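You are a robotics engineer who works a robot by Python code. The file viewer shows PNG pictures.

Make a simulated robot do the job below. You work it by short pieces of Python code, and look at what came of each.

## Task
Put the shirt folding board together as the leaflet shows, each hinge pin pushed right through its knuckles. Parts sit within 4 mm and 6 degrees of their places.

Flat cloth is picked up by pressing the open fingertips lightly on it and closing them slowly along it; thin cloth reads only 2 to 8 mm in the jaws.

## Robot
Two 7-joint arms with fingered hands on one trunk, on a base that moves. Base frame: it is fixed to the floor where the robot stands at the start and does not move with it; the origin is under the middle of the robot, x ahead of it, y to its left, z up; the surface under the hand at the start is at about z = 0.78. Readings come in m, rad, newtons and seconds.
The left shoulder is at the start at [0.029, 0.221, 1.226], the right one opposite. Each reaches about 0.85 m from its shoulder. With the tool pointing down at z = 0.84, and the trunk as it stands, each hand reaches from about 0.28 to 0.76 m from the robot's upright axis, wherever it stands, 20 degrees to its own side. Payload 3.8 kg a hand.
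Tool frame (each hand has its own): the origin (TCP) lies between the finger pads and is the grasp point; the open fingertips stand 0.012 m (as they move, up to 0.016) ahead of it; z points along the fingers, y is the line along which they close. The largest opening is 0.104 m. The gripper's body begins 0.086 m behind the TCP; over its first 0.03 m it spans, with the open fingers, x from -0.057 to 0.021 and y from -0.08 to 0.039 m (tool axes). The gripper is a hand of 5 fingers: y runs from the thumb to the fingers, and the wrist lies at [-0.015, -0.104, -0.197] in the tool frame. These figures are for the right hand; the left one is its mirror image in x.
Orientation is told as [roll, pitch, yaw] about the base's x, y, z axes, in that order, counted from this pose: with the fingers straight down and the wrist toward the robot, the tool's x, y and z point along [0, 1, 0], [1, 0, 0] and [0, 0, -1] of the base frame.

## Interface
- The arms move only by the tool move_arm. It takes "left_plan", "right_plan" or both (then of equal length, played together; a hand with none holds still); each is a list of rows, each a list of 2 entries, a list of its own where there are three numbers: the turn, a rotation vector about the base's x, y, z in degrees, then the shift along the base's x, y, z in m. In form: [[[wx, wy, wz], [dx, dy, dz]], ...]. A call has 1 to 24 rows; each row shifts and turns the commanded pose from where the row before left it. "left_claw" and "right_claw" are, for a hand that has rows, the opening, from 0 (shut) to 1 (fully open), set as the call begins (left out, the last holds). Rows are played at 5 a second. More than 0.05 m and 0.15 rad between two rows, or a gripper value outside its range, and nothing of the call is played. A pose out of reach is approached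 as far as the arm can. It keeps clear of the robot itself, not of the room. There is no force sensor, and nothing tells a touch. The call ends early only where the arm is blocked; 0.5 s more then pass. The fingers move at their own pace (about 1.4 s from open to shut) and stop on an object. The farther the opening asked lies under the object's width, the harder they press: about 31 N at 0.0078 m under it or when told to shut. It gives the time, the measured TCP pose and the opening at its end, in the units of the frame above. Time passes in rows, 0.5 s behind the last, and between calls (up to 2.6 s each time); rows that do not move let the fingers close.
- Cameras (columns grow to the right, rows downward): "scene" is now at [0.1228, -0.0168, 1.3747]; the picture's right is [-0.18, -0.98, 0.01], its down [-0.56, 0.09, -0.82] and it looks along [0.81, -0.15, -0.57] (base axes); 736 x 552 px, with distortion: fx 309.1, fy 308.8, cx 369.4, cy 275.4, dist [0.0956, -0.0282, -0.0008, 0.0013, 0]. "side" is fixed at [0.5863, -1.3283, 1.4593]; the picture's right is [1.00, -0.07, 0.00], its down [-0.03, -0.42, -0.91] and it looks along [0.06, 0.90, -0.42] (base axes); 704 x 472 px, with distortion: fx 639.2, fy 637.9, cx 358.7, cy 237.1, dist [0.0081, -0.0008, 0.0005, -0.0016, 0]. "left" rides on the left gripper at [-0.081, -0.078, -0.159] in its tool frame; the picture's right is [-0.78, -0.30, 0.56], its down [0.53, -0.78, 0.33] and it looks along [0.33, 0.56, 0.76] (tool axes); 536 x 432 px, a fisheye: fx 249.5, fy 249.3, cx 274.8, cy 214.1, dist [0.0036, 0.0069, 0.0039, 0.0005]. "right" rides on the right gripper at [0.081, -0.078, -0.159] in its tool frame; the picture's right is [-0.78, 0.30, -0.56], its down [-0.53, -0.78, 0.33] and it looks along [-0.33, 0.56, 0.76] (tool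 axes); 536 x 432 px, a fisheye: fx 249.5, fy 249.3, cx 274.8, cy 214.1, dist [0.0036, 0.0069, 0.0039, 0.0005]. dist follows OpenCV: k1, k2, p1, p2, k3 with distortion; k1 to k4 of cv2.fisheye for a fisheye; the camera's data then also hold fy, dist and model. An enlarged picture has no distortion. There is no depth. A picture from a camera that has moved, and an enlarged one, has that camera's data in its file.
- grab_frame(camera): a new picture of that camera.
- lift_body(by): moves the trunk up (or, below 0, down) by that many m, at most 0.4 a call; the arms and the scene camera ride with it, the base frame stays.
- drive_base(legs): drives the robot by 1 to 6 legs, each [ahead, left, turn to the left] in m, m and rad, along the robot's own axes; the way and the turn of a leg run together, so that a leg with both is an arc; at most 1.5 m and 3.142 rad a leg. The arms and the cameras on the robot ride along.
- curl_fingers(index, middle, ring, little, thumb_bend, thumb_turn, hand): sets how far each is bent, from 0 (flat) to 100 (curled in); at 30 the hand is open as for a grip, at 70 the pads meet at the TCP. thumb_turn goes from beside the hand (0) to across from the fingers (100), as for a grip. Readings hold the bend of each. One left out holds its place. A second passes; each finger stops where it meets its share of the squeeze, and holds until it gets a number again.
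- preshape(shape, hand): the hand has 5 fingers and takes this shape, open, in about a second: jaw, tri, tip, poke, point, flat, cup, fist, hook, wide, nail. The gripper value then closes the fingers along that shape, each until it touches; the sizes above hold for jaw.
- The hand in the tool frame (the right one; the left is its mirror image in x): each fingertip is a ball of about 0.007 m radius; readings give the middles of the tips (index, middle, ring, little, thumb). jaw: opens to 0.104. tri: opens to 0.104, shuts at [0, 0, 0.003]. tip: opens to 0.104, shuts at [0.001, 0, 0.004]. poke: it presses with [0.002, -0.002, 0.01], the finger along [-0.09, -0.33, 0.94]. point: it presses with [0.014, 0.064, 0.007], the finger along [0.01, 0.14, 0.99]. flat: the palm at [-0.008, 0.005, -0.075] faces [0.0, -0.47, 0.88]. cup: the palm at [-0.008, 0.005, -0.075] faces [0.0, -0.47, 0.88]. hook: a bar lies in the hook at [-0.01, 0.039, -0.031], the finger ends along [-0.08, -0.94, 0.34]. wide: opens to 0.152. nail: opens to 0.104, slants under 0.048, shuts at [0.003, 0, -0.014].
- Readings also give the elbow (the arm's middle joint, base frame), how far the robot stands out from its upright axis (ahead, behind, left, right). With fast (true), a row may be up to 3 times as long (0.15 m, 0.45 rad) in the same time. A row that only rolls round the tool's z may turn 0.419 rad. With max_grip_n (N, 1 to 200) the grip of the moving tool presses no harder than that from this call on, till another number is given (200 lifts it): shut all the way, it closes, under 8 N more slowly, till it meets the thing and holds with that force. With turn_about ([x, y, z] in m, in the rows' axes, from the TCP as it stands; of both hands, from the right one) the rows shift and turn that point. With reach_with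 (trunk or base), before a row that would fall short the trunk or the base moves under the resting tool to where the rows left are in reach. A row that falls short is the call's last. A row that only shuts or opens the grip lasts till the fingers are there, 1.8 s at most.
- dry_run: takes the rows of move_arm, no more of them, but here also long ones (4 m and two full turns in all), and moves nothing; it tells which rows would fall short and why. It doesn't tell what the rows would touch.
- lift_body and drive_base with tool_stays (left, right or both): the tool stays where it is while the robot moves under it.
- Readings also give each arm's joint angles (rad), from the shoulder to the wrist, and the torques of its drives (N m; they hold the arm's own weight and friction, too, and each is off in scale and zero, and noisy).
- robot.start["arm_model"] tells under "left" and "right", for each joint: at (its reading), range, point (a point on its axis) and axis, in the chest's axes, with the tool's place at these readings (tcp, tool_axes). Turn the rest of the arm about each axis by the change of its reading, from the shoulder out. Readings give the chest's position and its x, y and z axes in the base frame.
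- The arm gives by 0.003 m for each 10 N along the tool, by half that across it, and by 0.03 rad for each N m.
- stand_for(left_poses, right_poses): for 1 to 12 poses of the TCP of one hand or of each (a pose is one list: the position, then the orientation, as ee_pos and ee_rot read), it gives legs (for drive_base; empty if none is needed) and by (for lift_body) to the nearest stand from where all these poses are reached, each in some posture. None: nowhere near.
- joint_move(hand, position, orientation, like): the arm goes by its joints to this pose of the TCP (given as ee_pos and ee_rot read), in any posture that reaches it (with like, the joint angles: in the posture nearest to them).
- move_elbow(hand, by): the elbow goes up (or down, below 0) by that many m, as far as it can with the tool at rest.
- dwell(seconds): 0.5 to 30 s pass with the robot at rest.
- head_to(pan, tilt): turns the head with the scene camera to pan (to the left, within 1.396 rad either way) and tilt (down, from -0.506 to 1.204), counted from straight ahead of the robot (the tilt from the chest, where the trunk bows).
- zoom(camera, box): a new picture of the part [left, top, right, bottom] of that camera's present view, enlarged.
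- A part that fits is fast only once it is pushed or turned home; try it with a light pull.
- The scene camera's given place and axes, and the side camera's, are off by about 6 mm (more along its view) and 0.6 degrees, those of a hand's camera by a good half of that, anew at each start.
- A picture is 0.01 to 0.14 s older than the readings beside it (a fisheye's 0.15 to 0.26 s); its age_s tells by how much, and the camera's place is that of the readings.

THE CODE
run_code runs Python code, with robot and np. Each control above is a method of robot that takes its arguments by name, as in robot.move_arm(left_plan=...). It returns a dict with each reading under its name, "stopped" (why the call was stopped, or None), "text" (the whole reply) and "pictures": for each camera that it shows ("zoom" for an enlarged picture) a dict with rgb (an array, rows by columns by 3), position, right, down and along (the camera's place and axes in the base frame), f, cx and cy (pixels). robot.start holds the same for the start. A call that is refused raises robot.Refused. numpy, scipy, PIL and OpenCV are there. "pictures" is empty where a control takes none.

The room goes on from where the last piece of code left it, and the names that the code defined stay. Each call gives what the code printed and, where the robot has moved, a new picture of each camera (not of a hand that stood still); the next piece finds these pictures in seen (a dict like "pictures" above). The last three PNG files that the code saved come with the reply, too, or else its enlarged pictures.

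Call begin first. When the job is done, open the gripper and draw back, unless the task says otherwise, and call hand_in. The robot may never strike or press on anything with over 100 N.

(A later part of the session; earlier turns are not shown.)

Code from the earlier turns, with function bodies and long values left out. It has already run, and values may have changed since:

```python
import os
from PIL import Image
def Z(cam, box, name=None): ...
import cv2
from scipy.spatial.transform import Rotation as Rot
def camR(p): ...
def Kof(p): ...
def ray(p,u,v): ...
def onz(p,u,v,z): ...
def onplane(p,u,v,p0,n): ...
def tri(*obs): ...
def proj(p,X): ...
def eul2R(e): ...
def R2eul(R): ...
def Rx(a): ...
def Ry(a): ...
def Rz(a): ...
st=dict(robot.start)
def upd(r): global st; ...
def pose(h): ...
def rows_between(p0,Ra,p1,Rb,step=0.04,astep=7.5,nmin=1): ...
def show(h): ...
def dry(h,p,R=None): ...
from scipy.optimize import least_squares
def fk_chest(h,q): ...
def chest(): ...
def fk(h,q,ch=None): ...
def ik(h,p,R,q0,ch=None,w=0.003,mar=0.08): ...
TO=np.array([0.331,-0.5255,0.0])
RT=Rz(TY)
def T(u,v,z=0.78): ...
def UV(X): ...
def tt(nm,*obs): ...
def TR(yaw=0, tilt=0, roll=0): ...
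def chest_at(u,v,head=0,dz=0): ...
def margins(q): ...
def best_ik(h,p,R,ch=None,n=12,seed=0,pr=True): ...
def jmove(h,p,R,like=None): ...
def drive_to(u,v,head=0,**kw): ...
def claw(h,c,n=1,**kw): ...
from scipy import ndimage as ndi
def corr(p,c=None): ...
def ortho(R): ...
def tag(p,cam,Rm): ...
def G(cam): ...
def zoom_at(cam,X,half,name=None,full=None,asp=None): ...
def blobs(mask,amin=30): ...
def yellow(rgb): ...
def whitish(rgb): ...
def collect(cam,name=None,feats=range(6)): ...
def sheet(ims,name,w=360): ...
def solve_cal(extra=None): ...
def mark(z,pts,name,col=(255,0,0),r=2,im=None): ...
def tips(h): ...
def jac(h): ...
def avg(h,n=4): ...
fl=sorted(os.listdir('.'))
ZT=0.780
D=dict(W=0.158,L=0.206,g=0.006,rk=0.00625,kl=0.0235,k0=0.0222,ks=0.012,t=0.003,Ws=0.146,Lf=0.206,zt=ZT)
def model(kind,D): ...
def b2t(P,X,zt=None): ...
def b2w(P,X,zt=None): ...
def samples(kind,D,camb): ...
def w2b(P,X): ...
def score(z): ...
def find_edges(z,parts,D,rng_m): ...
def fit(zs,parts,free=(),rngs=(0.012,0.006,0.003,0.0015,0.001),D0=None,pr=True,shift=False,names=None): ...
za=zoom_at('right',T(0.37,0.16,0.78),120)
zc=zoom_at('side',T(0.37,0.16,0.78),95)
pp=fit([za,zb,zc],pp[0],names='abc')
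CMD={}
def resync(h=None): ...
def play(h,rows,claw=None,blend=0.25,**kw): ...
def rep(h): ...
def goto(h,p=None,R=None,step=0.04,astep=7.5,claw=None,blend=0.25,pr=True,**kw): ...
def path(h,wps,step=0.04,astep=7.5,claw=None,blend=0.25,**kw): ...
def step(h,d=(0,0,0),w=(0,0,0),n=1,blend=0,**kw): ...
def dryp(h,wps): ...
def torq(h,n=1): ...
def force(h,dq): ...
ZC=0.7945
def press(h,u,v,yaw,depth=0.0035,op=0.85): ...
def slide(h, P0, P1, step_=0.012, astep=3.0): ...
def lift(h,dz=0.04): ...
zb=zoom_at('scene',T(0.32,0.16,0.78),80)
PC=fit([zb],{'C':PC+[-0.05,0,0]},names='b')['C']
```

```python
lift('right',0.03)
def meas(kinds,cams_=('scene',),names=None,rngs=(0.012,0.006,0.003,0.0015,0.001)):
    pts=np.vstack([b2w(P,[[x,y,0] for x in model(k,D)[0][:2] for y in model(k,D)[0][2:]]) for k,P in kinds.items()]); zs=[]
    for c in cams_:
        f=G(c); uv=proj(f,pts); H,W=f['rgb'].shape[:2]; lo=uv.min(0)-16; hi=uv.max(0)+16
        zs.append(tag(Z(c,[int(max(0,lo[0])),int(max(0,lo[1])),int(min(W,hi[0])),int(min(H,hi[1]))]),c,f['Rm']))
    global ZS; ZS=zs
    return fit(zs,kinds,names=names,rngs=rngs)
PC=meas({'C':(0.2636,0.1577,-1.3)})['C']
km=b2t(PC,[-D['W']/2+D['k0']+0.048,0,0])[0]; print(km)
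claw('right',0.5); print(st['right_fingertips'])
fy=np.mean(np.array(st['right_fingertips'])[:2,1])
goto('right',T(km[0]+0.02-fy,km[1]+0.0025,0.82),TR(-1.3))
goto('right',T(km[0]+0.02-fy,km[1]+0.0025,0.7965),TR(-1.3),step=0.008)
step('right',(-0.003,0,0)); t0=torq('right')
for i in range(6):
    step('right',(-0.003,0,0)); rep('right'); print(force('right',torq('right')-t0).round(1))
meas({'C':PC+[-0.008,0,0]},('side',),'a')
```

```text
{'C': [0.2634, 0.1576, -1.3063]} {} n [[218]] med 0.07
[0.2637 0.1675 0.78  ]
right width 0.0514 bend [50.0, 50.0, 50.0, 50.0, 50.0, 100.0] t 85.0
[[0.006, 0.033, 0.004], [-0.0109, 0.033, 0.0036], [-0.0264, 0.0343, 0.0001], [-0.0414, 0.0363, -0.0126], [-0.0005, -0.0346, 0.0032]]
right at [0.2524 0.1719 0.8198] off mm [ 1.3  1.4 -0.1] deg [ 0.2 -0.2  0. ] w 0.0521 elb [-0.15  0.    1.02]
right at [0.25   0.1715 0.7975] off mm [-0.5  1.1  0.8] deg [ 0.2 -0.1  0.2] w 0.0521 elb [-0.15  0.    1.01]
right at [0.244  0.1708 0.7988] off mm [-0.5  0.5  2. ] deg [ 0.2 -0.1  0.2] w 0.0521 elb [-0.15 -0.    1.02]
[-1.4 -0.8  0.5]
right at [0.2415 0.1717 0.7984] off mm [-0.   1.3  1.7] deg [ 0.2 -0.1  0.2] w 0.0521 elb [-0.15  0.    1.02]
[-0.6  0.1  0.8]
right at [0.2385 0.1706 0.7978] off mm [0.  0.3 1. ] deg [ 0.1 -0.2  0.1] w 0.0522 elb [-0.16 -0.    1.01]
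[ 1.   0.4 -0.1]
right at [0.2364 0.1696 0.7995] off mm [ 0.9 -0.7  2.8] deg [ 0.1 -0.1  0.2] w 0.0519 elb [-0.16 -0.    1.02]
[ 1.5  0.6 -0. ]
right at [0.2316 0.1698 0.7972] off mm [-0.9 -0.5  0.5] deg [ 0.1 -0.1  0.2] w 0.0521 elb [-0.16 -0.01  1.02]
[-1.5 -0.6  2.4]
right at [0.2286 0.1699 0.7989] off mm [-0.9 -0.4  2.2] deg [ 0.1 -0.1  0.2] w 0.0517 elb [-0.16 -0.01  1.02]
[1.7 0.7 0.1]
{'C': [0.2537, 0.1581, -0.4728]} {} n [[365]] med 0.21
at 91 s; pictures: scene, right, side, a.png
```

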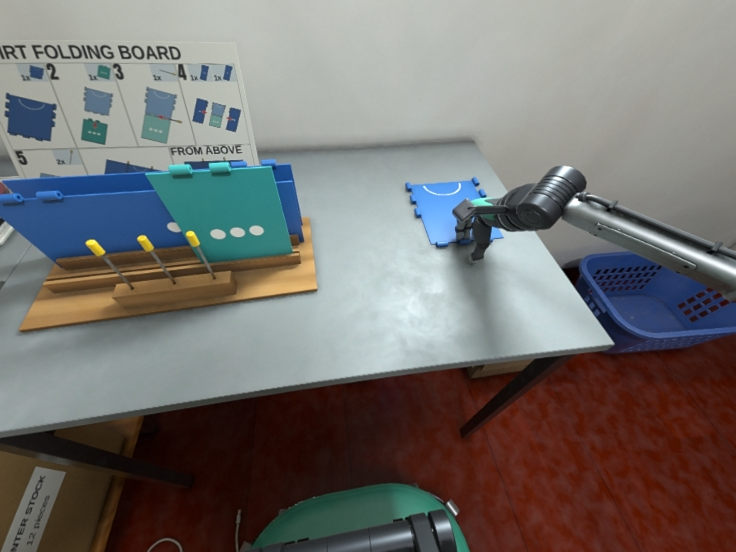

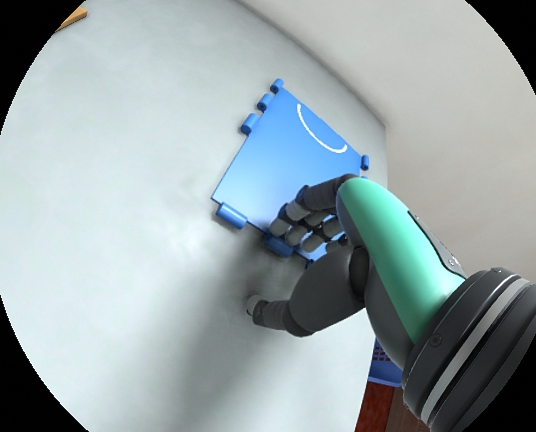

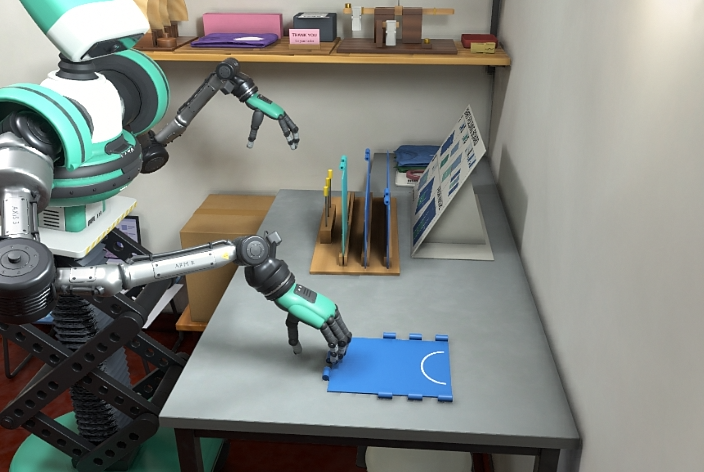

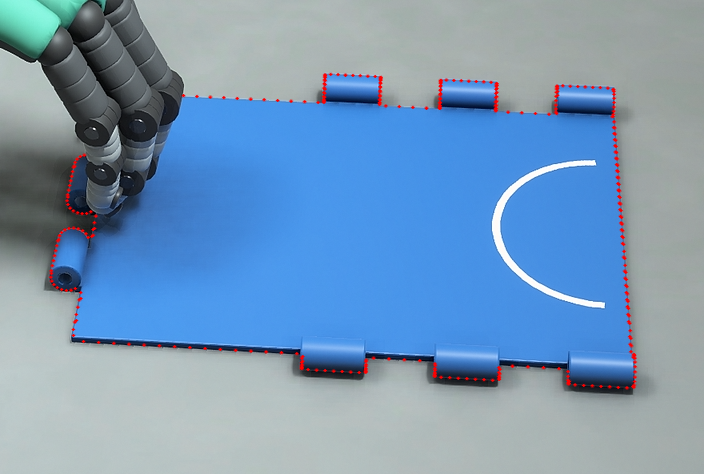

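```python
step('right',(0.003,0,0)); lift('right',0.04)
PC=meas({'C':(0.2537,0.158,-0.5)})['C']
upd(robot.preshape(shape='wide',hand='right')); upd(robot.dwell(seconds=1)); print(st['right_fingertips'],st['right_bend'],st['right_gripper_width'])
goto('right',T(0.355,0.158,0.80),TR(0))
z=zoom_at('side',pose('right')[0]+[0,0,0.02],70,'a')
```

```text
{'C': [0.2539, 0.157, -0.634]} {} n [[188]] med 0.07
[[0.0065, 0.0823, -0.0154], [-0.0104, 0.0833, -0.0133], [-0.0277, 0.084, -0.0172], [-0.0448, 0.0774, -0.0357], [0.0001, -0.0836, -0.0159]] [15.0, 16.0, 13.0, 0.0, 0.0, 100.0] 0.1516
right at [0.3552 0.1571 0.8005] off mm [ 0.2 -0.6  0.4] deg [-0.   0.2  0.1] w 0.1516 elb [-0.07  0.07  1.01]
at 96 s; pictures: scene, right, side, a.png
```

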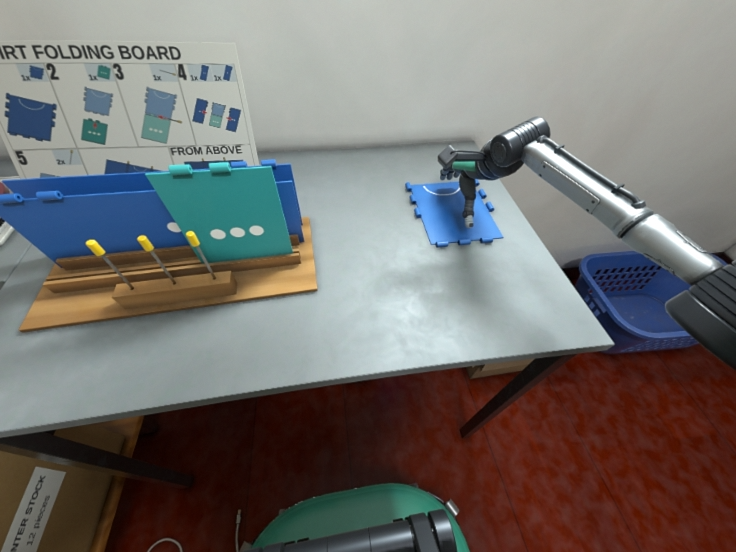

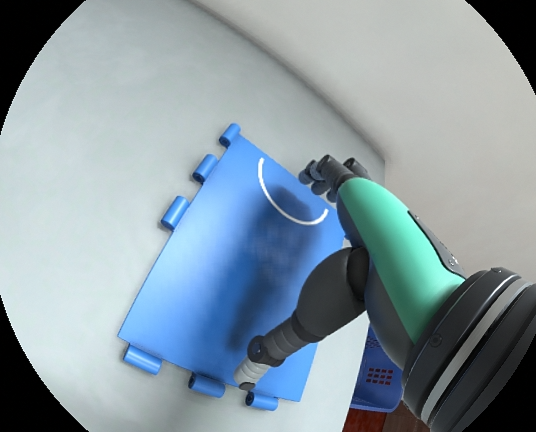

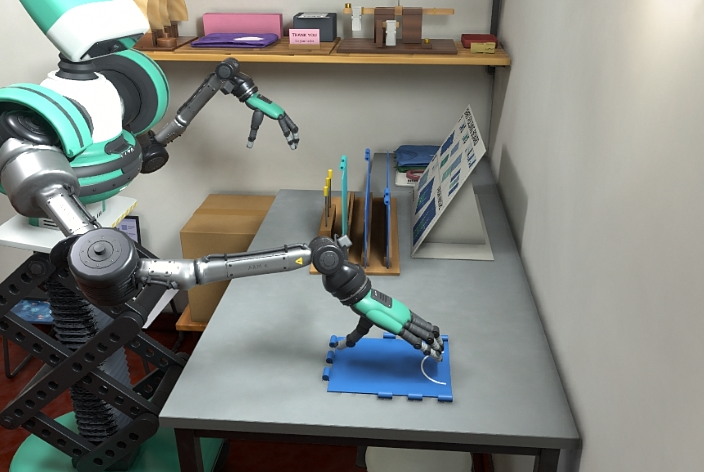

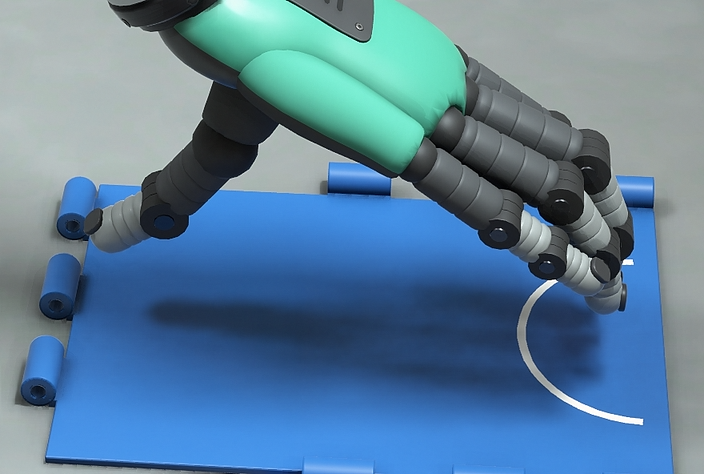

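```python
goto('right',T(0.362,0.158,0.785),TR(0,-0.7),step=0.008); step('right',(0,0,-0.002)); t0=torq('right',2)
for i in range(7):
    step('right',(0,0,-0.002)); f=force('right',torq('right')-t0); print(UV(st['right_ee_pos']),np.degrees(st['right_ee_rot']).round(1),f.round(1),np.array(st['right_fingertips'])[[0,1,4],1:].ravel())
    if f[2]>6: break
for i in range(4):
    step('right',(-0.004,0,0)); f=force('right',torq('right')-t0); print(UV(st['right_ee_pos']),np.degrees(st['right_ee_rot']).round(1),f.round(1),np.array(st['right_fingertips'])[[0,1,4],1:].ravel())
meas({'C':PC+[-0.007,0,0]},('side',),'a')
```

```text
right at [0.361  0.1576 0.7863] off mm [-0.7 -0.3  1. ] deg [-0.1  0.3 -0. ] w 0.1516 elb [-0.07  0.07  1.  ]
[0.3611 0.158  0.7822] [-0.1 -0.5 -8. ] [-0.8  0.   1.1] [ 0.0823 -0.0154  0.0833 -0.0133 -0.0836 -0.0159]
[0.3614 0.1583 0.781 ] [-0.1 -0.3 -8.1] [-1.   0.2  0.5] [ 0.0823 -0.0154  0.0833 -0.0133 -0.0836 -0.0159]
[0.3625 0.1568 0.7765] [-0.1 -0.3 -8.1] [-1.6  0.1  0.8] [ 0.0823 -0.0154  0.0833 -0.0133 -0.0836 -0.0159]
[0.3603 0.1579 0.7757] [-0.1 -0.3 -8.1] [-1.5  0.   1.5] [ 0.0823 -0.0154  0.0833 -0.0133 -0.0836 -0.0159]
[0.3604 0.1574 0.7758] [-0.2 -0.6 -8. ] [-2.7  0.   3.6] [ 0.0823 -0.0154  0.0834 -0.0141 -0.0839 -0.0157]
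[0.3608 0.1574 0.7753] [-0.1 -0.9 -8.1] [-2.4 -0.   5.9] [ 0.0823 -0.0154  0.0851 -0.0138 -0.0839 -0.0157]
[0.3618 0.157  0.776 ] [-0.1 -0.6 -8.1] [-1.9  0.3  7.3] [ 0.0823 -0.0154  0.0851 -0.0138 -0.0833 -0.0152]
[0.3574 0.1586 0.7752] [-0.3 -0.8 -8.1] [3.7 0.8 5.7] [ 0.0823 -0.0154  0.0849 -0.0139 -0.084  -0.0154]
[0.3555 0.1577 0.775 ] [-0.3 -0.8 -8.1] [1.1 0.8 7.8] [ 0.0823 -0.0154  0.0833 -0.0131 -0.0846 -0.0142]
[0.3506 0.1587 0.775 ] [-0.3 -1.  -8.1] [2.4 0.4 7.9] [ 0.0823 -0.0154  0.0829 -0.0136 -0.0846 -0.0142]
[0.3461 0.1591 0.7759] [-0.3 -0.9 -8. ] [2.2 1.1 7.8] [ 0.0823 -0.0154  0.0812 -0.0126 -0.0846 -0.0142]
{'C': [0.2469, 0.1581, -0.5143]} {} n [[312]] med 0.21
at 104 s; pictures: scene, right, side, a.png
```

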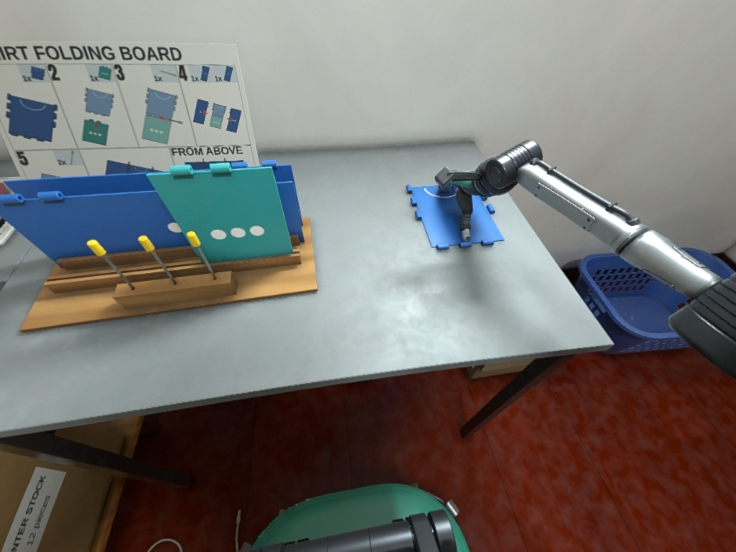

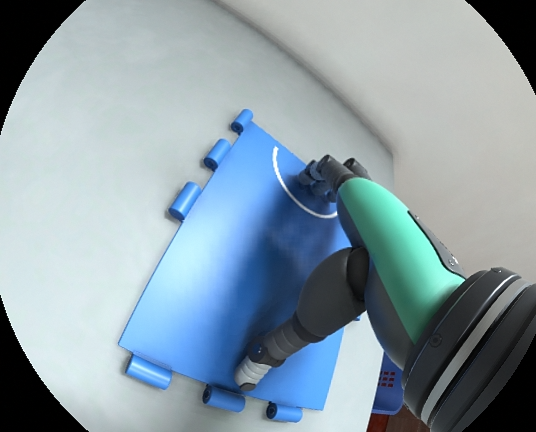

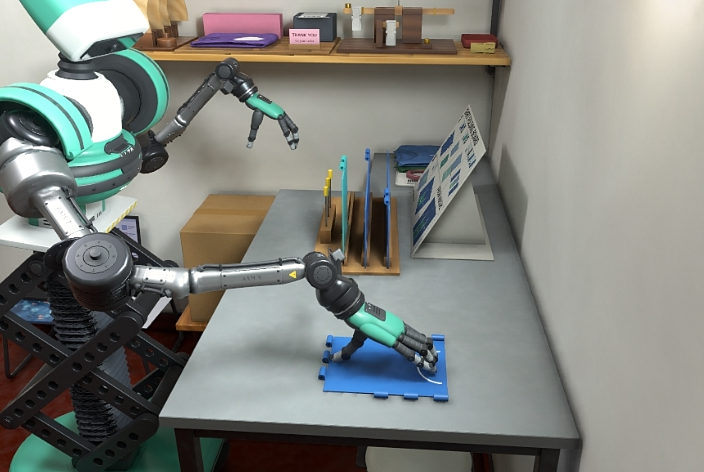

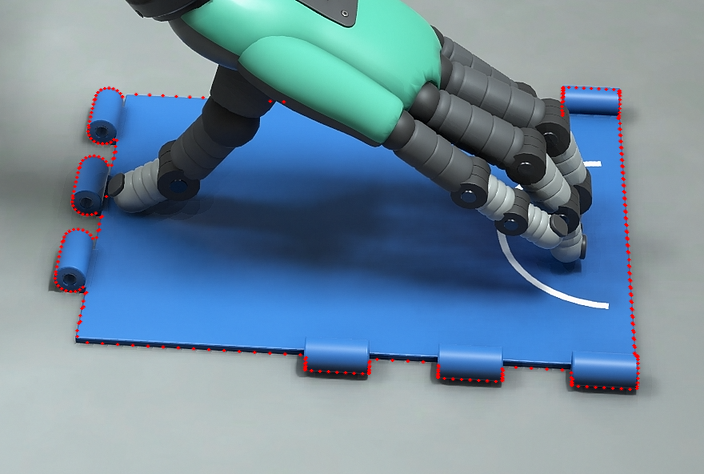

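```python
PC=np.array([0.2469,0.1581,-0.5])
for i in range(4):
    step('right',(-0.01,0,0),n=2); f=force('right',torq('right')-t0); print(UV(st['right_ee_pos']),np.degrees(st['right_ee_rot']).round(1),f.round(1),np.array(st['right_fingertips'])[[0,1,4],1:].ravel())
    PC=meas({'C':PC+[-0.005,0,0]},('side',),'a')['C']
```

```text
[0.3376 0.1578 0.7769] [-0.3 -0.9 -8.1] [4.6 1.1 6.1] [ 0.0823 -0.0154  0.0833 -0.0129 -0.083  -0.0155]
{'C': [0.2407, 0.158, -0.486]} {} n [[318]] med 0.21
[0.3279 0.159  0.7739] [-0.2 -0.9 -8.1] [2.7 1.  9. ] [ 0.0823 -0.0154  0.0832 -0.0138 -0.0837 -0.0148]
{'C': [0.232, 0.1577, -0.3877]} {} n [[317]] med 0.22
[0.317  0.1565 0.7756] [-0.3 -0.9 -8.1] [5.  2.3 7.5] [ 0.0823 -0.0154  0.083  -0.013  -0.0837 -0.0148]
{'C': [0.2216, 0.1568, -0.0658]} {} n [[316]] med 0.19
[0.3076 0.1568 0.776 ] [-0.2 -0.8 -8.1] [3.2 1.6 8.7] [ 0.0823 -0.0154  0.083  -0.013  -0.0837 -0.0148]
{'C': [0.2124, 0.157, -0.4398]} {} n [[327]] med 0.19
at 107 s; pictures: scene, right, side, a.png
```

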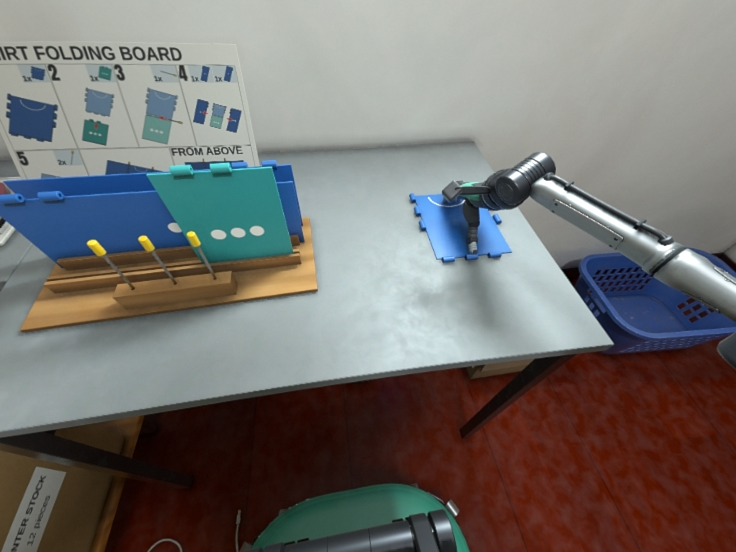

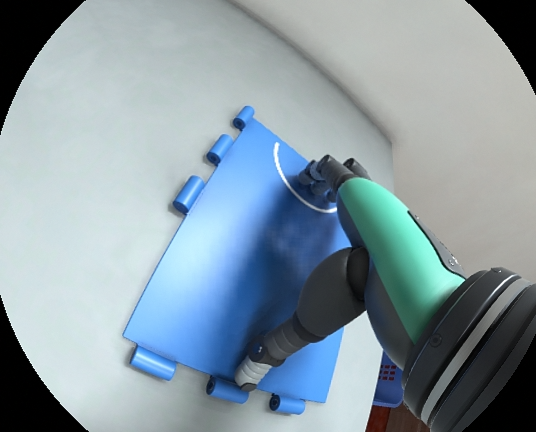

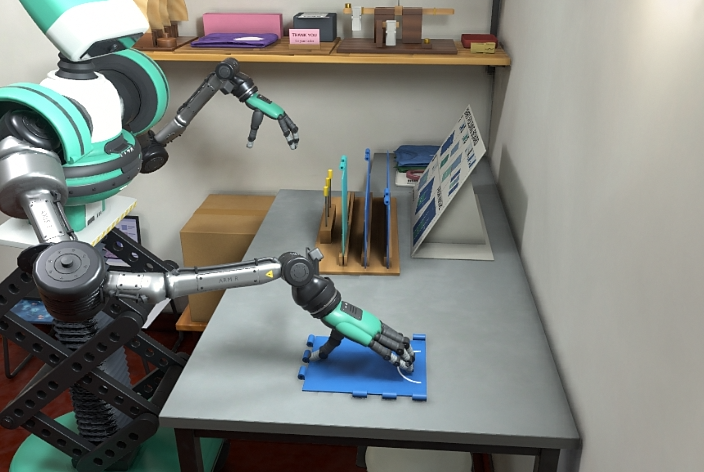

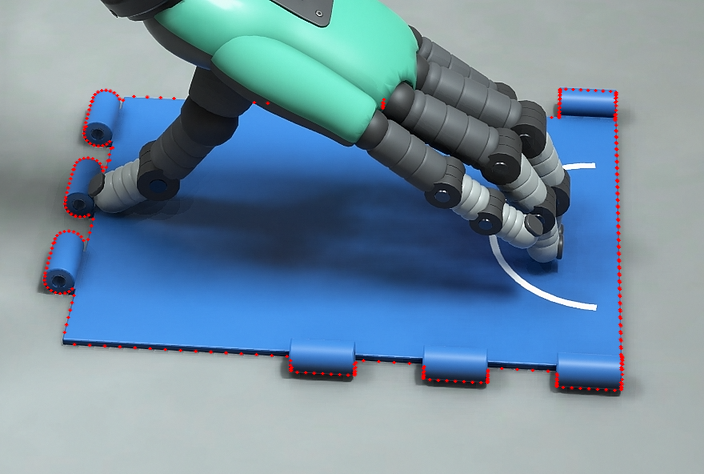

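```python
step('right',(0.004,0,0))
for i in range(4):
    step('right',(0,0,-0.002)); f=force('right',torq('right')-t0); print(UV(st['right_ee_pos']),np.degrees(st['right_ee_rot']).round(1),f.round(1),np.array(st['right_fingertips'])[[0,1,4],1:].ravel())
PC=meas({'C':PC},('side',),'a')['C']
for i in range(4):
    step('right',(0.008,0,0),n=2); f=force('right',torq('right')-t0); print(UV(st['right_ee_pos']),np.degrees(st['right_ee_rot']).round(1),f.round(1),np.array(st['right_fingertips'])[[0,1,4],1:].ravel())
    PC=meas({'C':PC+[0.004,0,0]},('side',),'a')['C']
```

```text
[0.3123 0.1573 0.7743] [-0.2 -1.1 -8.4] [0.4 1.1 9.7] [ 0.0823 -0.0154  0.0833 -0.0132 -0.0835 -0.0163]
[0.3119 0.157  0.7743] [-0.2 -1.1 -8.4] [-0.4  1.3 13.4] [ 0.0823 -0.0154  0.0833 -0.0132 -0.0835 -0.0163]
[0.312  0.1576 0.7743] [-0.1 -1.3 -8.5] [ 1.4  1.8 15.3] [ 0.0823 -0.0154  0.0833 -0.0123 -0.0835 -0.0163]
[0.3116 0.1589 0.7754] [-0.1 -1.4 -8.4] [-1.7  1.4 19.6] [ 0.0823 -0.0154  0.0833 -0.0123 -0.0835 -0.0163]
{'C': [0.2139, 0.1573, -0.6708]} {} n [[333]] med 0.18
[0.3184 0.1577 0.7738] [-0.1 -1.2 -8.4] [-4.   1.  19.7] [ 0.0823 -0.0154  0.0836 -0.0139 -0.0835 -0.0163]
{'C': [0.2185, 0.1575, -0.4721]} {} n [[324]] med 0.2
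[0.3262 0.1596 0.7741] [-0.2 -1.3 -8.2] [-4.7  1.3 20. ] [ 0.0823 -0.0154  0.0825 -0.0142 -0.0835 -0.0163]
{'C': [0.2243, 0.1578, -0.5675]} {} n [[318]] med 0.2
[0.335  0.1581 0.7747] [-0.2 -1.5 -8.3] [-6.2  1.  20.1] [ 0.0823 -0.0154  0.0828 -0.013  -0.0835 -0.0163]
{'C': [0.23, 0.158, -0.7908]} {} n [[317]] med 0.2
[0.3424 0.1572 0.774 ] [-0.2 -1.4 -8.3] [-5.7  0.7 19.2] [ 0.0823 -0.0154  0.083  -0.0127 -0.0835 -0.0163]
{'C': [0.2356, 0.1576, -0.4691]} {} n [[317]] med 0.21
at 113 s; pictures: scene, right, side, a.png
```

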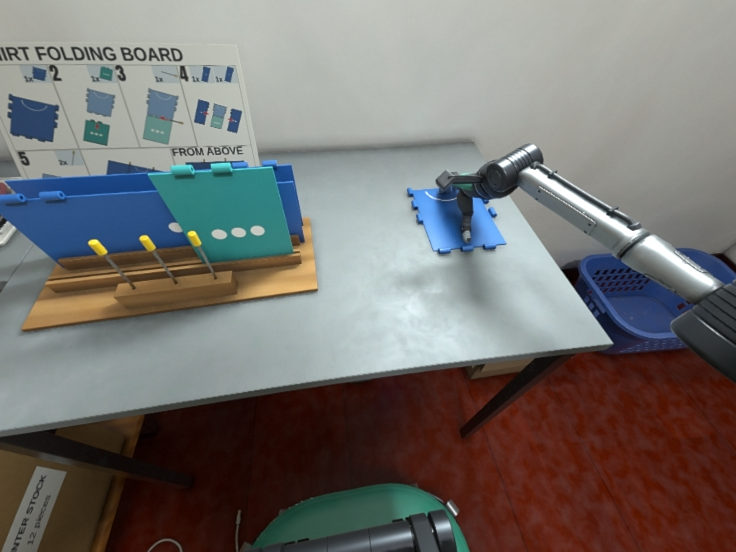

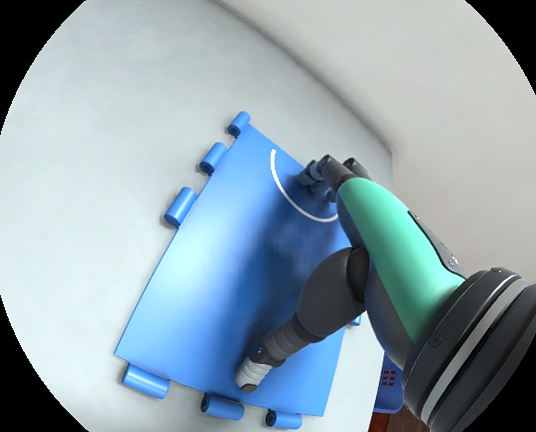

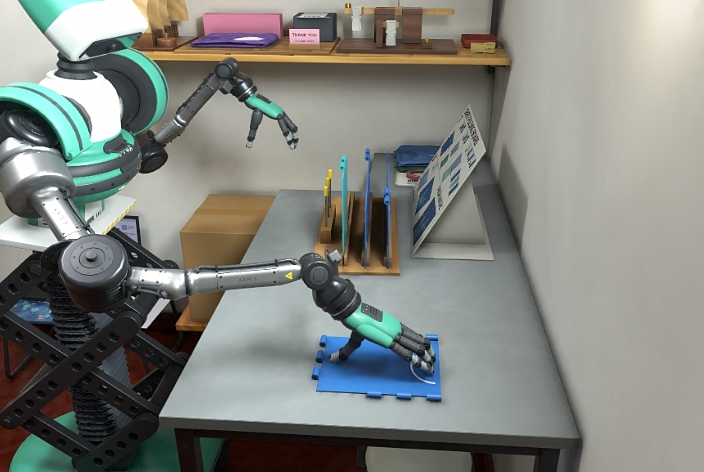

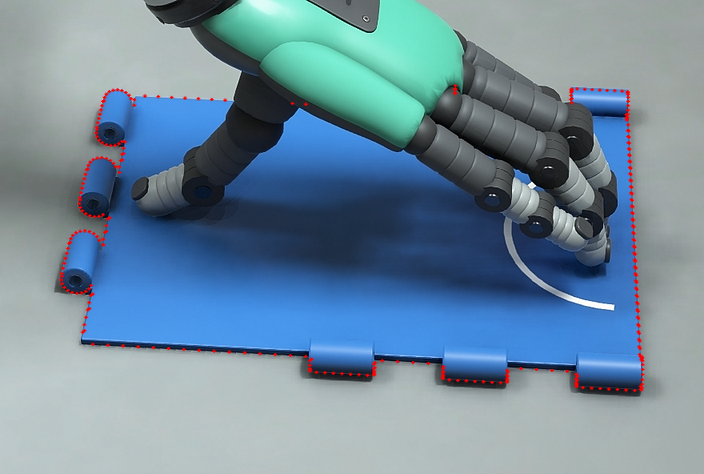

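```python
goto('right',CMD['right'][0]+[0,0,0.016],step=0.004,blend=0); goto('right',T(0.28,0.158,0.86),TR(0))
PC=meas({'C':PC})['C']
for shp in ['tri','nail','tip']:
    upd(robot.preshape(shape=shp,hand='right')); claw('right',0.68); upd(robot.dwell(seconds=1)); print(shp,st['right_fingertips'],st['right_bend'],st['right_gripper_width'])
z=zoom_at('side',pose('right')[0]+[0,0,0.03],62,'a')
z=zoom_at('right',pose('right')[0],90,'b')
z=zoom_at('scene',pose('right')[0]+[0,0,0.03],62,'c')
```

```text
right at [0.3422 0.1573 0.7792] off mm [ 0.4 -0.6  1.9] deg [-0.  0.  0.] w 0.1503 elb [-0.08  0.06  0.99]
right at [0.281  0.157  0.8598] off mm [ 0.7 -0.7 -0.1] deg [-0.2 -0.4 -0.1] w 0.1521 elb [-0.12  0.01  1.02]
{'C': [0.236, 0.1569, -0.563]} {} n [[267]] med 0.09
right width 0.0719 bend [43.0, 43.0, 95.0, 96.0, 42.0, 99.0] t 117.8
tri [[0.0095, 0.0427, 0.0044], [-0.009, 0.0416, 0.0037], [-0.0246, -0.0068, -0.0548], [-0.0376, -0.0071, -0.062], [-0.0006, -0.0429, 0.0017]] [43.0, 43.0, 95.0, 96.0, 42.0, 99.0] 0.0725
right width 0.0712 bend [44.0, 93.0, 95.0, 96.0, 45.0, 100.0] t 121.0
nail [[-0.0001, 0.0424, 0.003], [-0.009, -0.0036, -0.0468], [-0.0246, -0.0068, -0.0548], [-0.0357, -0.0082, -0.0621], [-0.0001, -0.0427, 0.0035]] [43.0, 93.0, 95.0, 96.0, 43.0, 100.0] 0.0712
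right width 0.0681 bend [44.0, 93.0, 95.0, 96.0, 43.0, 100.0] t 124.0
tip [[0.001, 0.0425, 0.0033], [-0.009, -0.0028, -0.0464], [-0.0249, -0.0062, -0.0553], [-0.0357, -0.0082, -0.0621], [0.0001, -0.0436, 0.0026]] [43.0, 93.0, 95.0, 96.0, 42.0, 100.0] 0.0712
at 125 s; pictures: scene, right, side, a.png, b.png, c.png
```

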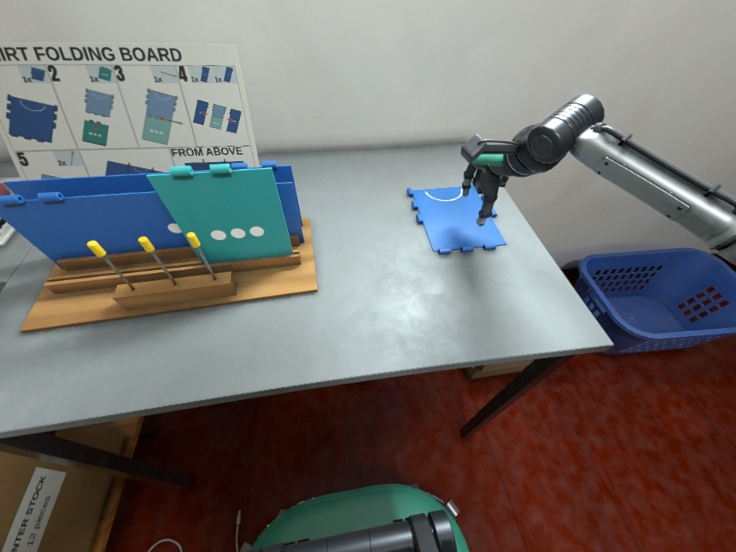

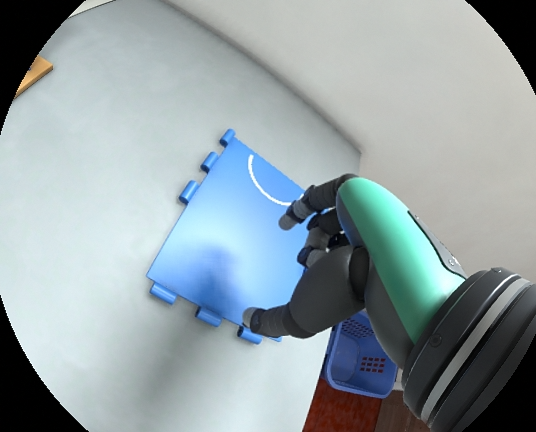

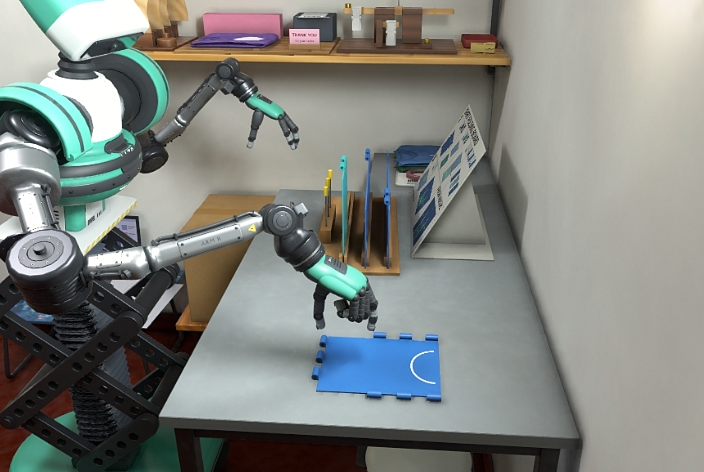

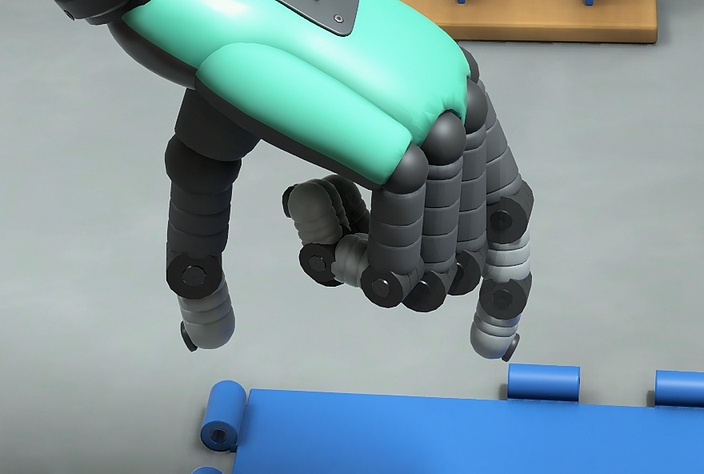

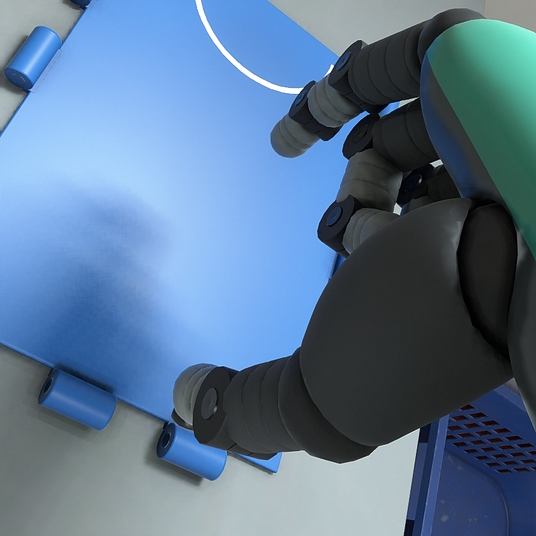

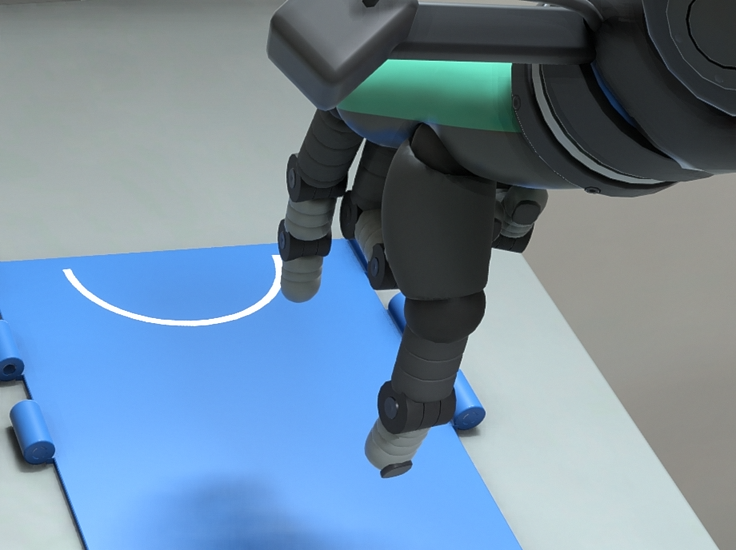

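```python
def force_now(h,t0): return force(h,torq(h)-t0).round(1)
gp=b2t(PC,[0.01415,-0.0005,0])[0]; yaw=90+PC[2]; print(gp)
dryp('right',[(T(gp[0],gp[1],0.83),TR(yaw)),(T(gp[0],gp[1],0.7925),TR(yaw)),(T(0.068,0.20,0.7925),TR(0))])
goto('right',T(gp[0],gp[1],0.84),TR(yaw),claw=0.080/0.104)
goto('right',T(gp[0],gp[1],0.808),TR(yaw),step=0.015); upd(robot.dwell(seconds=0.5)); print(st['right_fingertips'])
z=zoom_at('right',T(gp[0],gp[1],0.79),95,'b')
z=zoom_at('scene',T(gp[0],gp[1],0.79),62,'c')
```

```text
[0.2353 0.1428 0.78  ]
every row is in reach
right at [0.2352 0.1423 0.8412] off mm [-0.1 -0.4  0.9] deg [ 0.2  0.1 -0.1] w 0.081 elb [-0.08  0.04  1.03]
right at [0.2347 0.143  0.8071] off mm [-0.5  0.2 -0.7] deg [-0.   0.1  0. ] w 0.081 elb [-0.08  0.05  1.02]
[[-0.0005, 0.0468, 0.0033], [-0.009, -0.0028, -0.0464], [-0.0249, -0.0062, -0.0553], [-0.0357, -0.0082, -0.0621], [0.0004, -0.0482, 0.0032]]
at 129 s; pictures: scene, right, side, b.png, c.png
```

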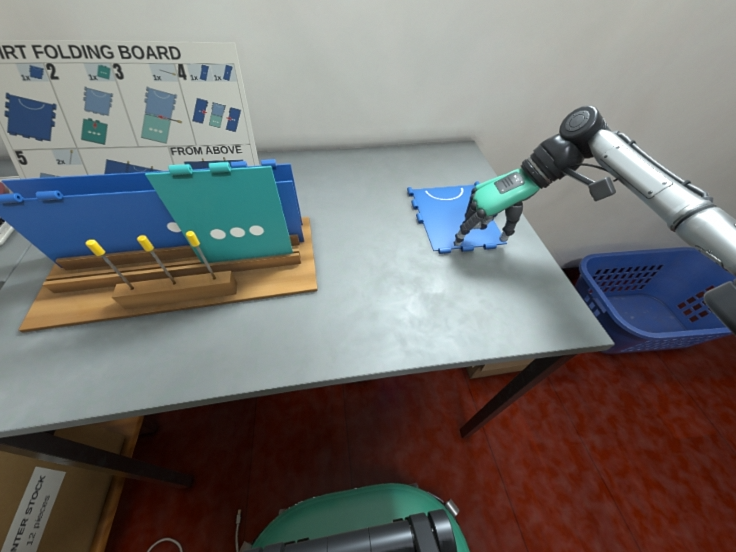

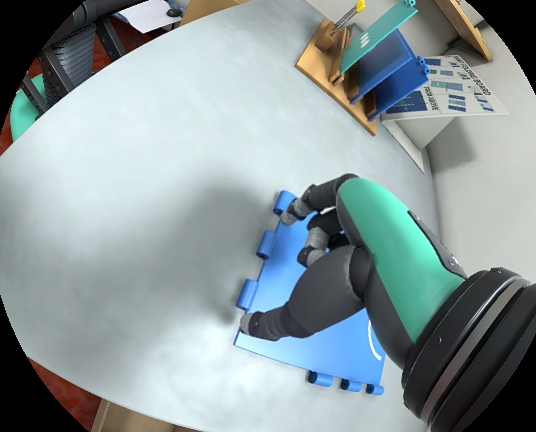

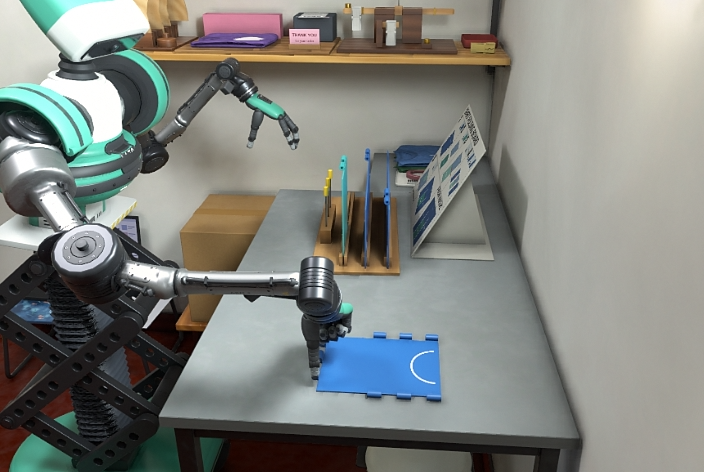

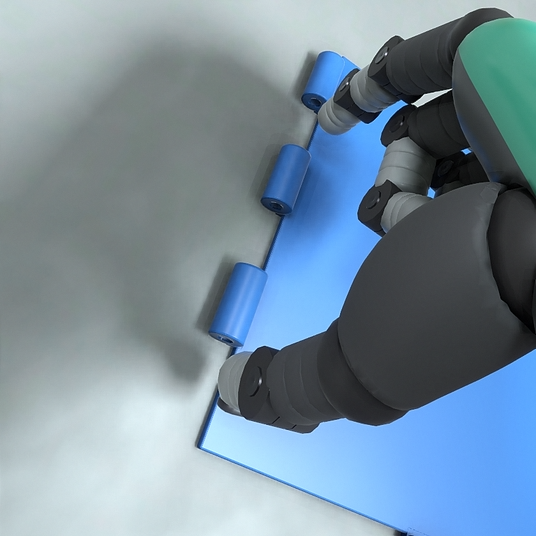

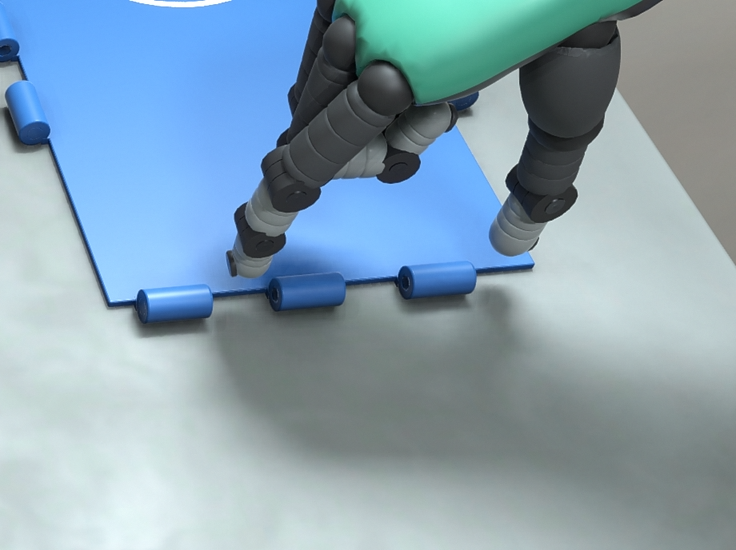

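```python
t0=torq('right')
goto('right',T(gp[0],gp[1],0.7925),TR(yaw),step=0.005,blend=0); print(force_now('right',t0))
claw('right',0.0,max_grip_n=15); claw('right',0.0); print(st['right_fingertips'],force_now('right',t0))
P1=np.array([0.21,0.19,-20]); slide('right',PC,P1)
PC=meas({'C':P1},names='a')['C']; print(st['right_fingertips'])
```

```text
right at [0.2354 0.1421 0.794 ] off mm [ 0.1 -0.7  1.5] deg [-0.1  0.1  0. ] w 0.081 elb [-0.08  0.05  1.02]
[0.  0.1 1.4]
right width 0.0685 bend [44.0, 93.0, 95.0, 96.0, 43.0, 100.0] t 131.3
right width 0.0654 bend [46.0, 96.0, 99.0, 100.0, 44.0, 100.0] t 132.0
[[0.0, 0.0381, 0.0034], [-0.009, -0.004, -0.0532], [-0.0243, -0.0076, -0.0612], [-0.036, -0.0072, -0.0676], [0.0, -0.0414, 0.0029]] [0.1 0.7 2.6]
right at [0.2055 0.1759 0.7938] off mm [ 0.8 -1.   1.3] deg [-0.3  0.  -0.2] w 0.0654 elb [-0.14  0.01  1.02]
{'C': [0.21, 0.1894, -19.3037]} {} n [[233]] med 0.12
[[0.0001, 0.0374, 0.004], [-0.0081, -0.0015, -0.0592], [-0.0256, -0.0036, -0.0658], [-0.0366, -0.0046, -0.0707], [0.0001, -0.0423, 0.003]]
at 134 s; pictures: scene, right, side, a.png
```

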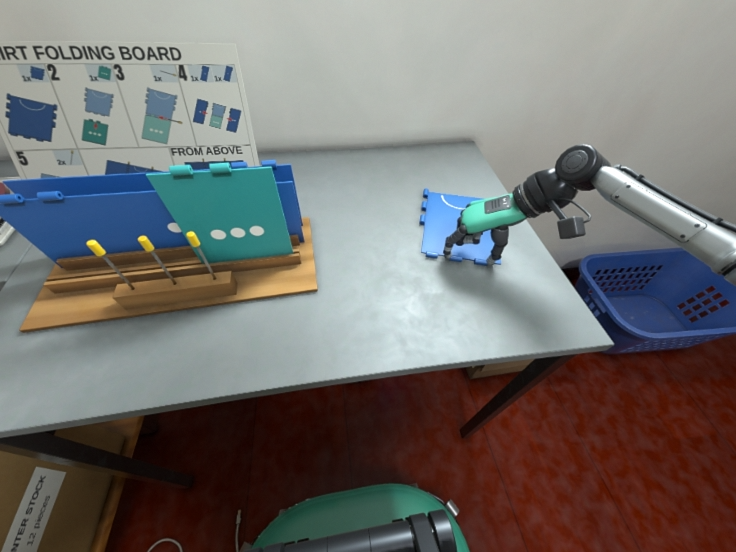

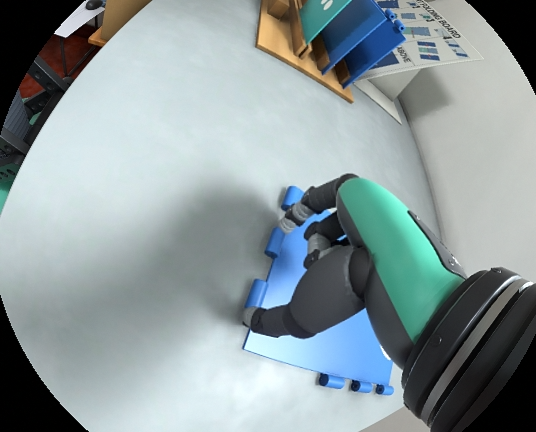

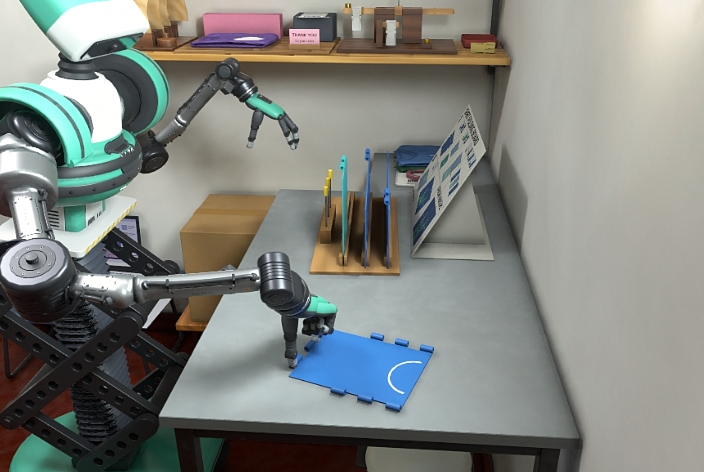

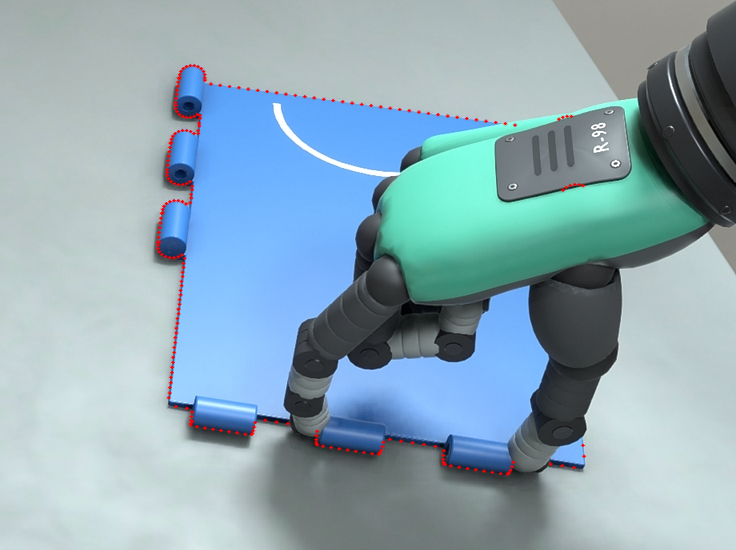

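```python
P1=np.array([0.13,0.205,-75]); slide('right',PC,P1); PC=meas({'C':P1},('side',))['C']
P1=np.array([0.086,0.20,-90]); slide('right',PC,P1)
claw('right',0.080/0.104); lift('right',0.06)
goto('right',T(0.10,0.36,0.92),TR(0))
PC=meas({'C':P1},names='a')['C']
f=G('scene'); mark(f,[T(0,v) for v in np.arange(0,1.01,0.05)]+[T(u,0) for u in np.arange(0,0.65,0.05)],'b',r=1)
zt=zoom_at('scene',T(0.24,0.59,1.0),62,'c')
```

```text
right at [0.1161 0.2028 0.7938] off mm [-0.5  0.4  1.3] deg [ 0.1  0.2 -0.1] w 0.0649 elb [-0.22 -0.04  1.07]
{'C': [0.1296, 0.2076, -75.2822]} {} n [[419]] med 0.25
right at [0.0728 0.1985 0.7932] off mm [0.6 0.3 0.7] deg [ 0.1 -0.1 -0.1] w 0.0659 elb [-0.24 -0.05  1.1 ]
right width 0.0801 bend [39.0, 93.0, 96.0, 97.0, 39.0, 99.0] t 141.1
right at [0.1026 0.3587 0.9189] off mm [ 1.9 -1.  -0.8] deg [ 0.   0.2 -0.2] w 0.0801 elb [-0.1   0.06  0.98]
{'C': [0.0861, 0.2, -88.4064]} {} n [[285]] med 0.19
at 144 s; pictures: scene, right, side, a.png, b.png, c.png
```

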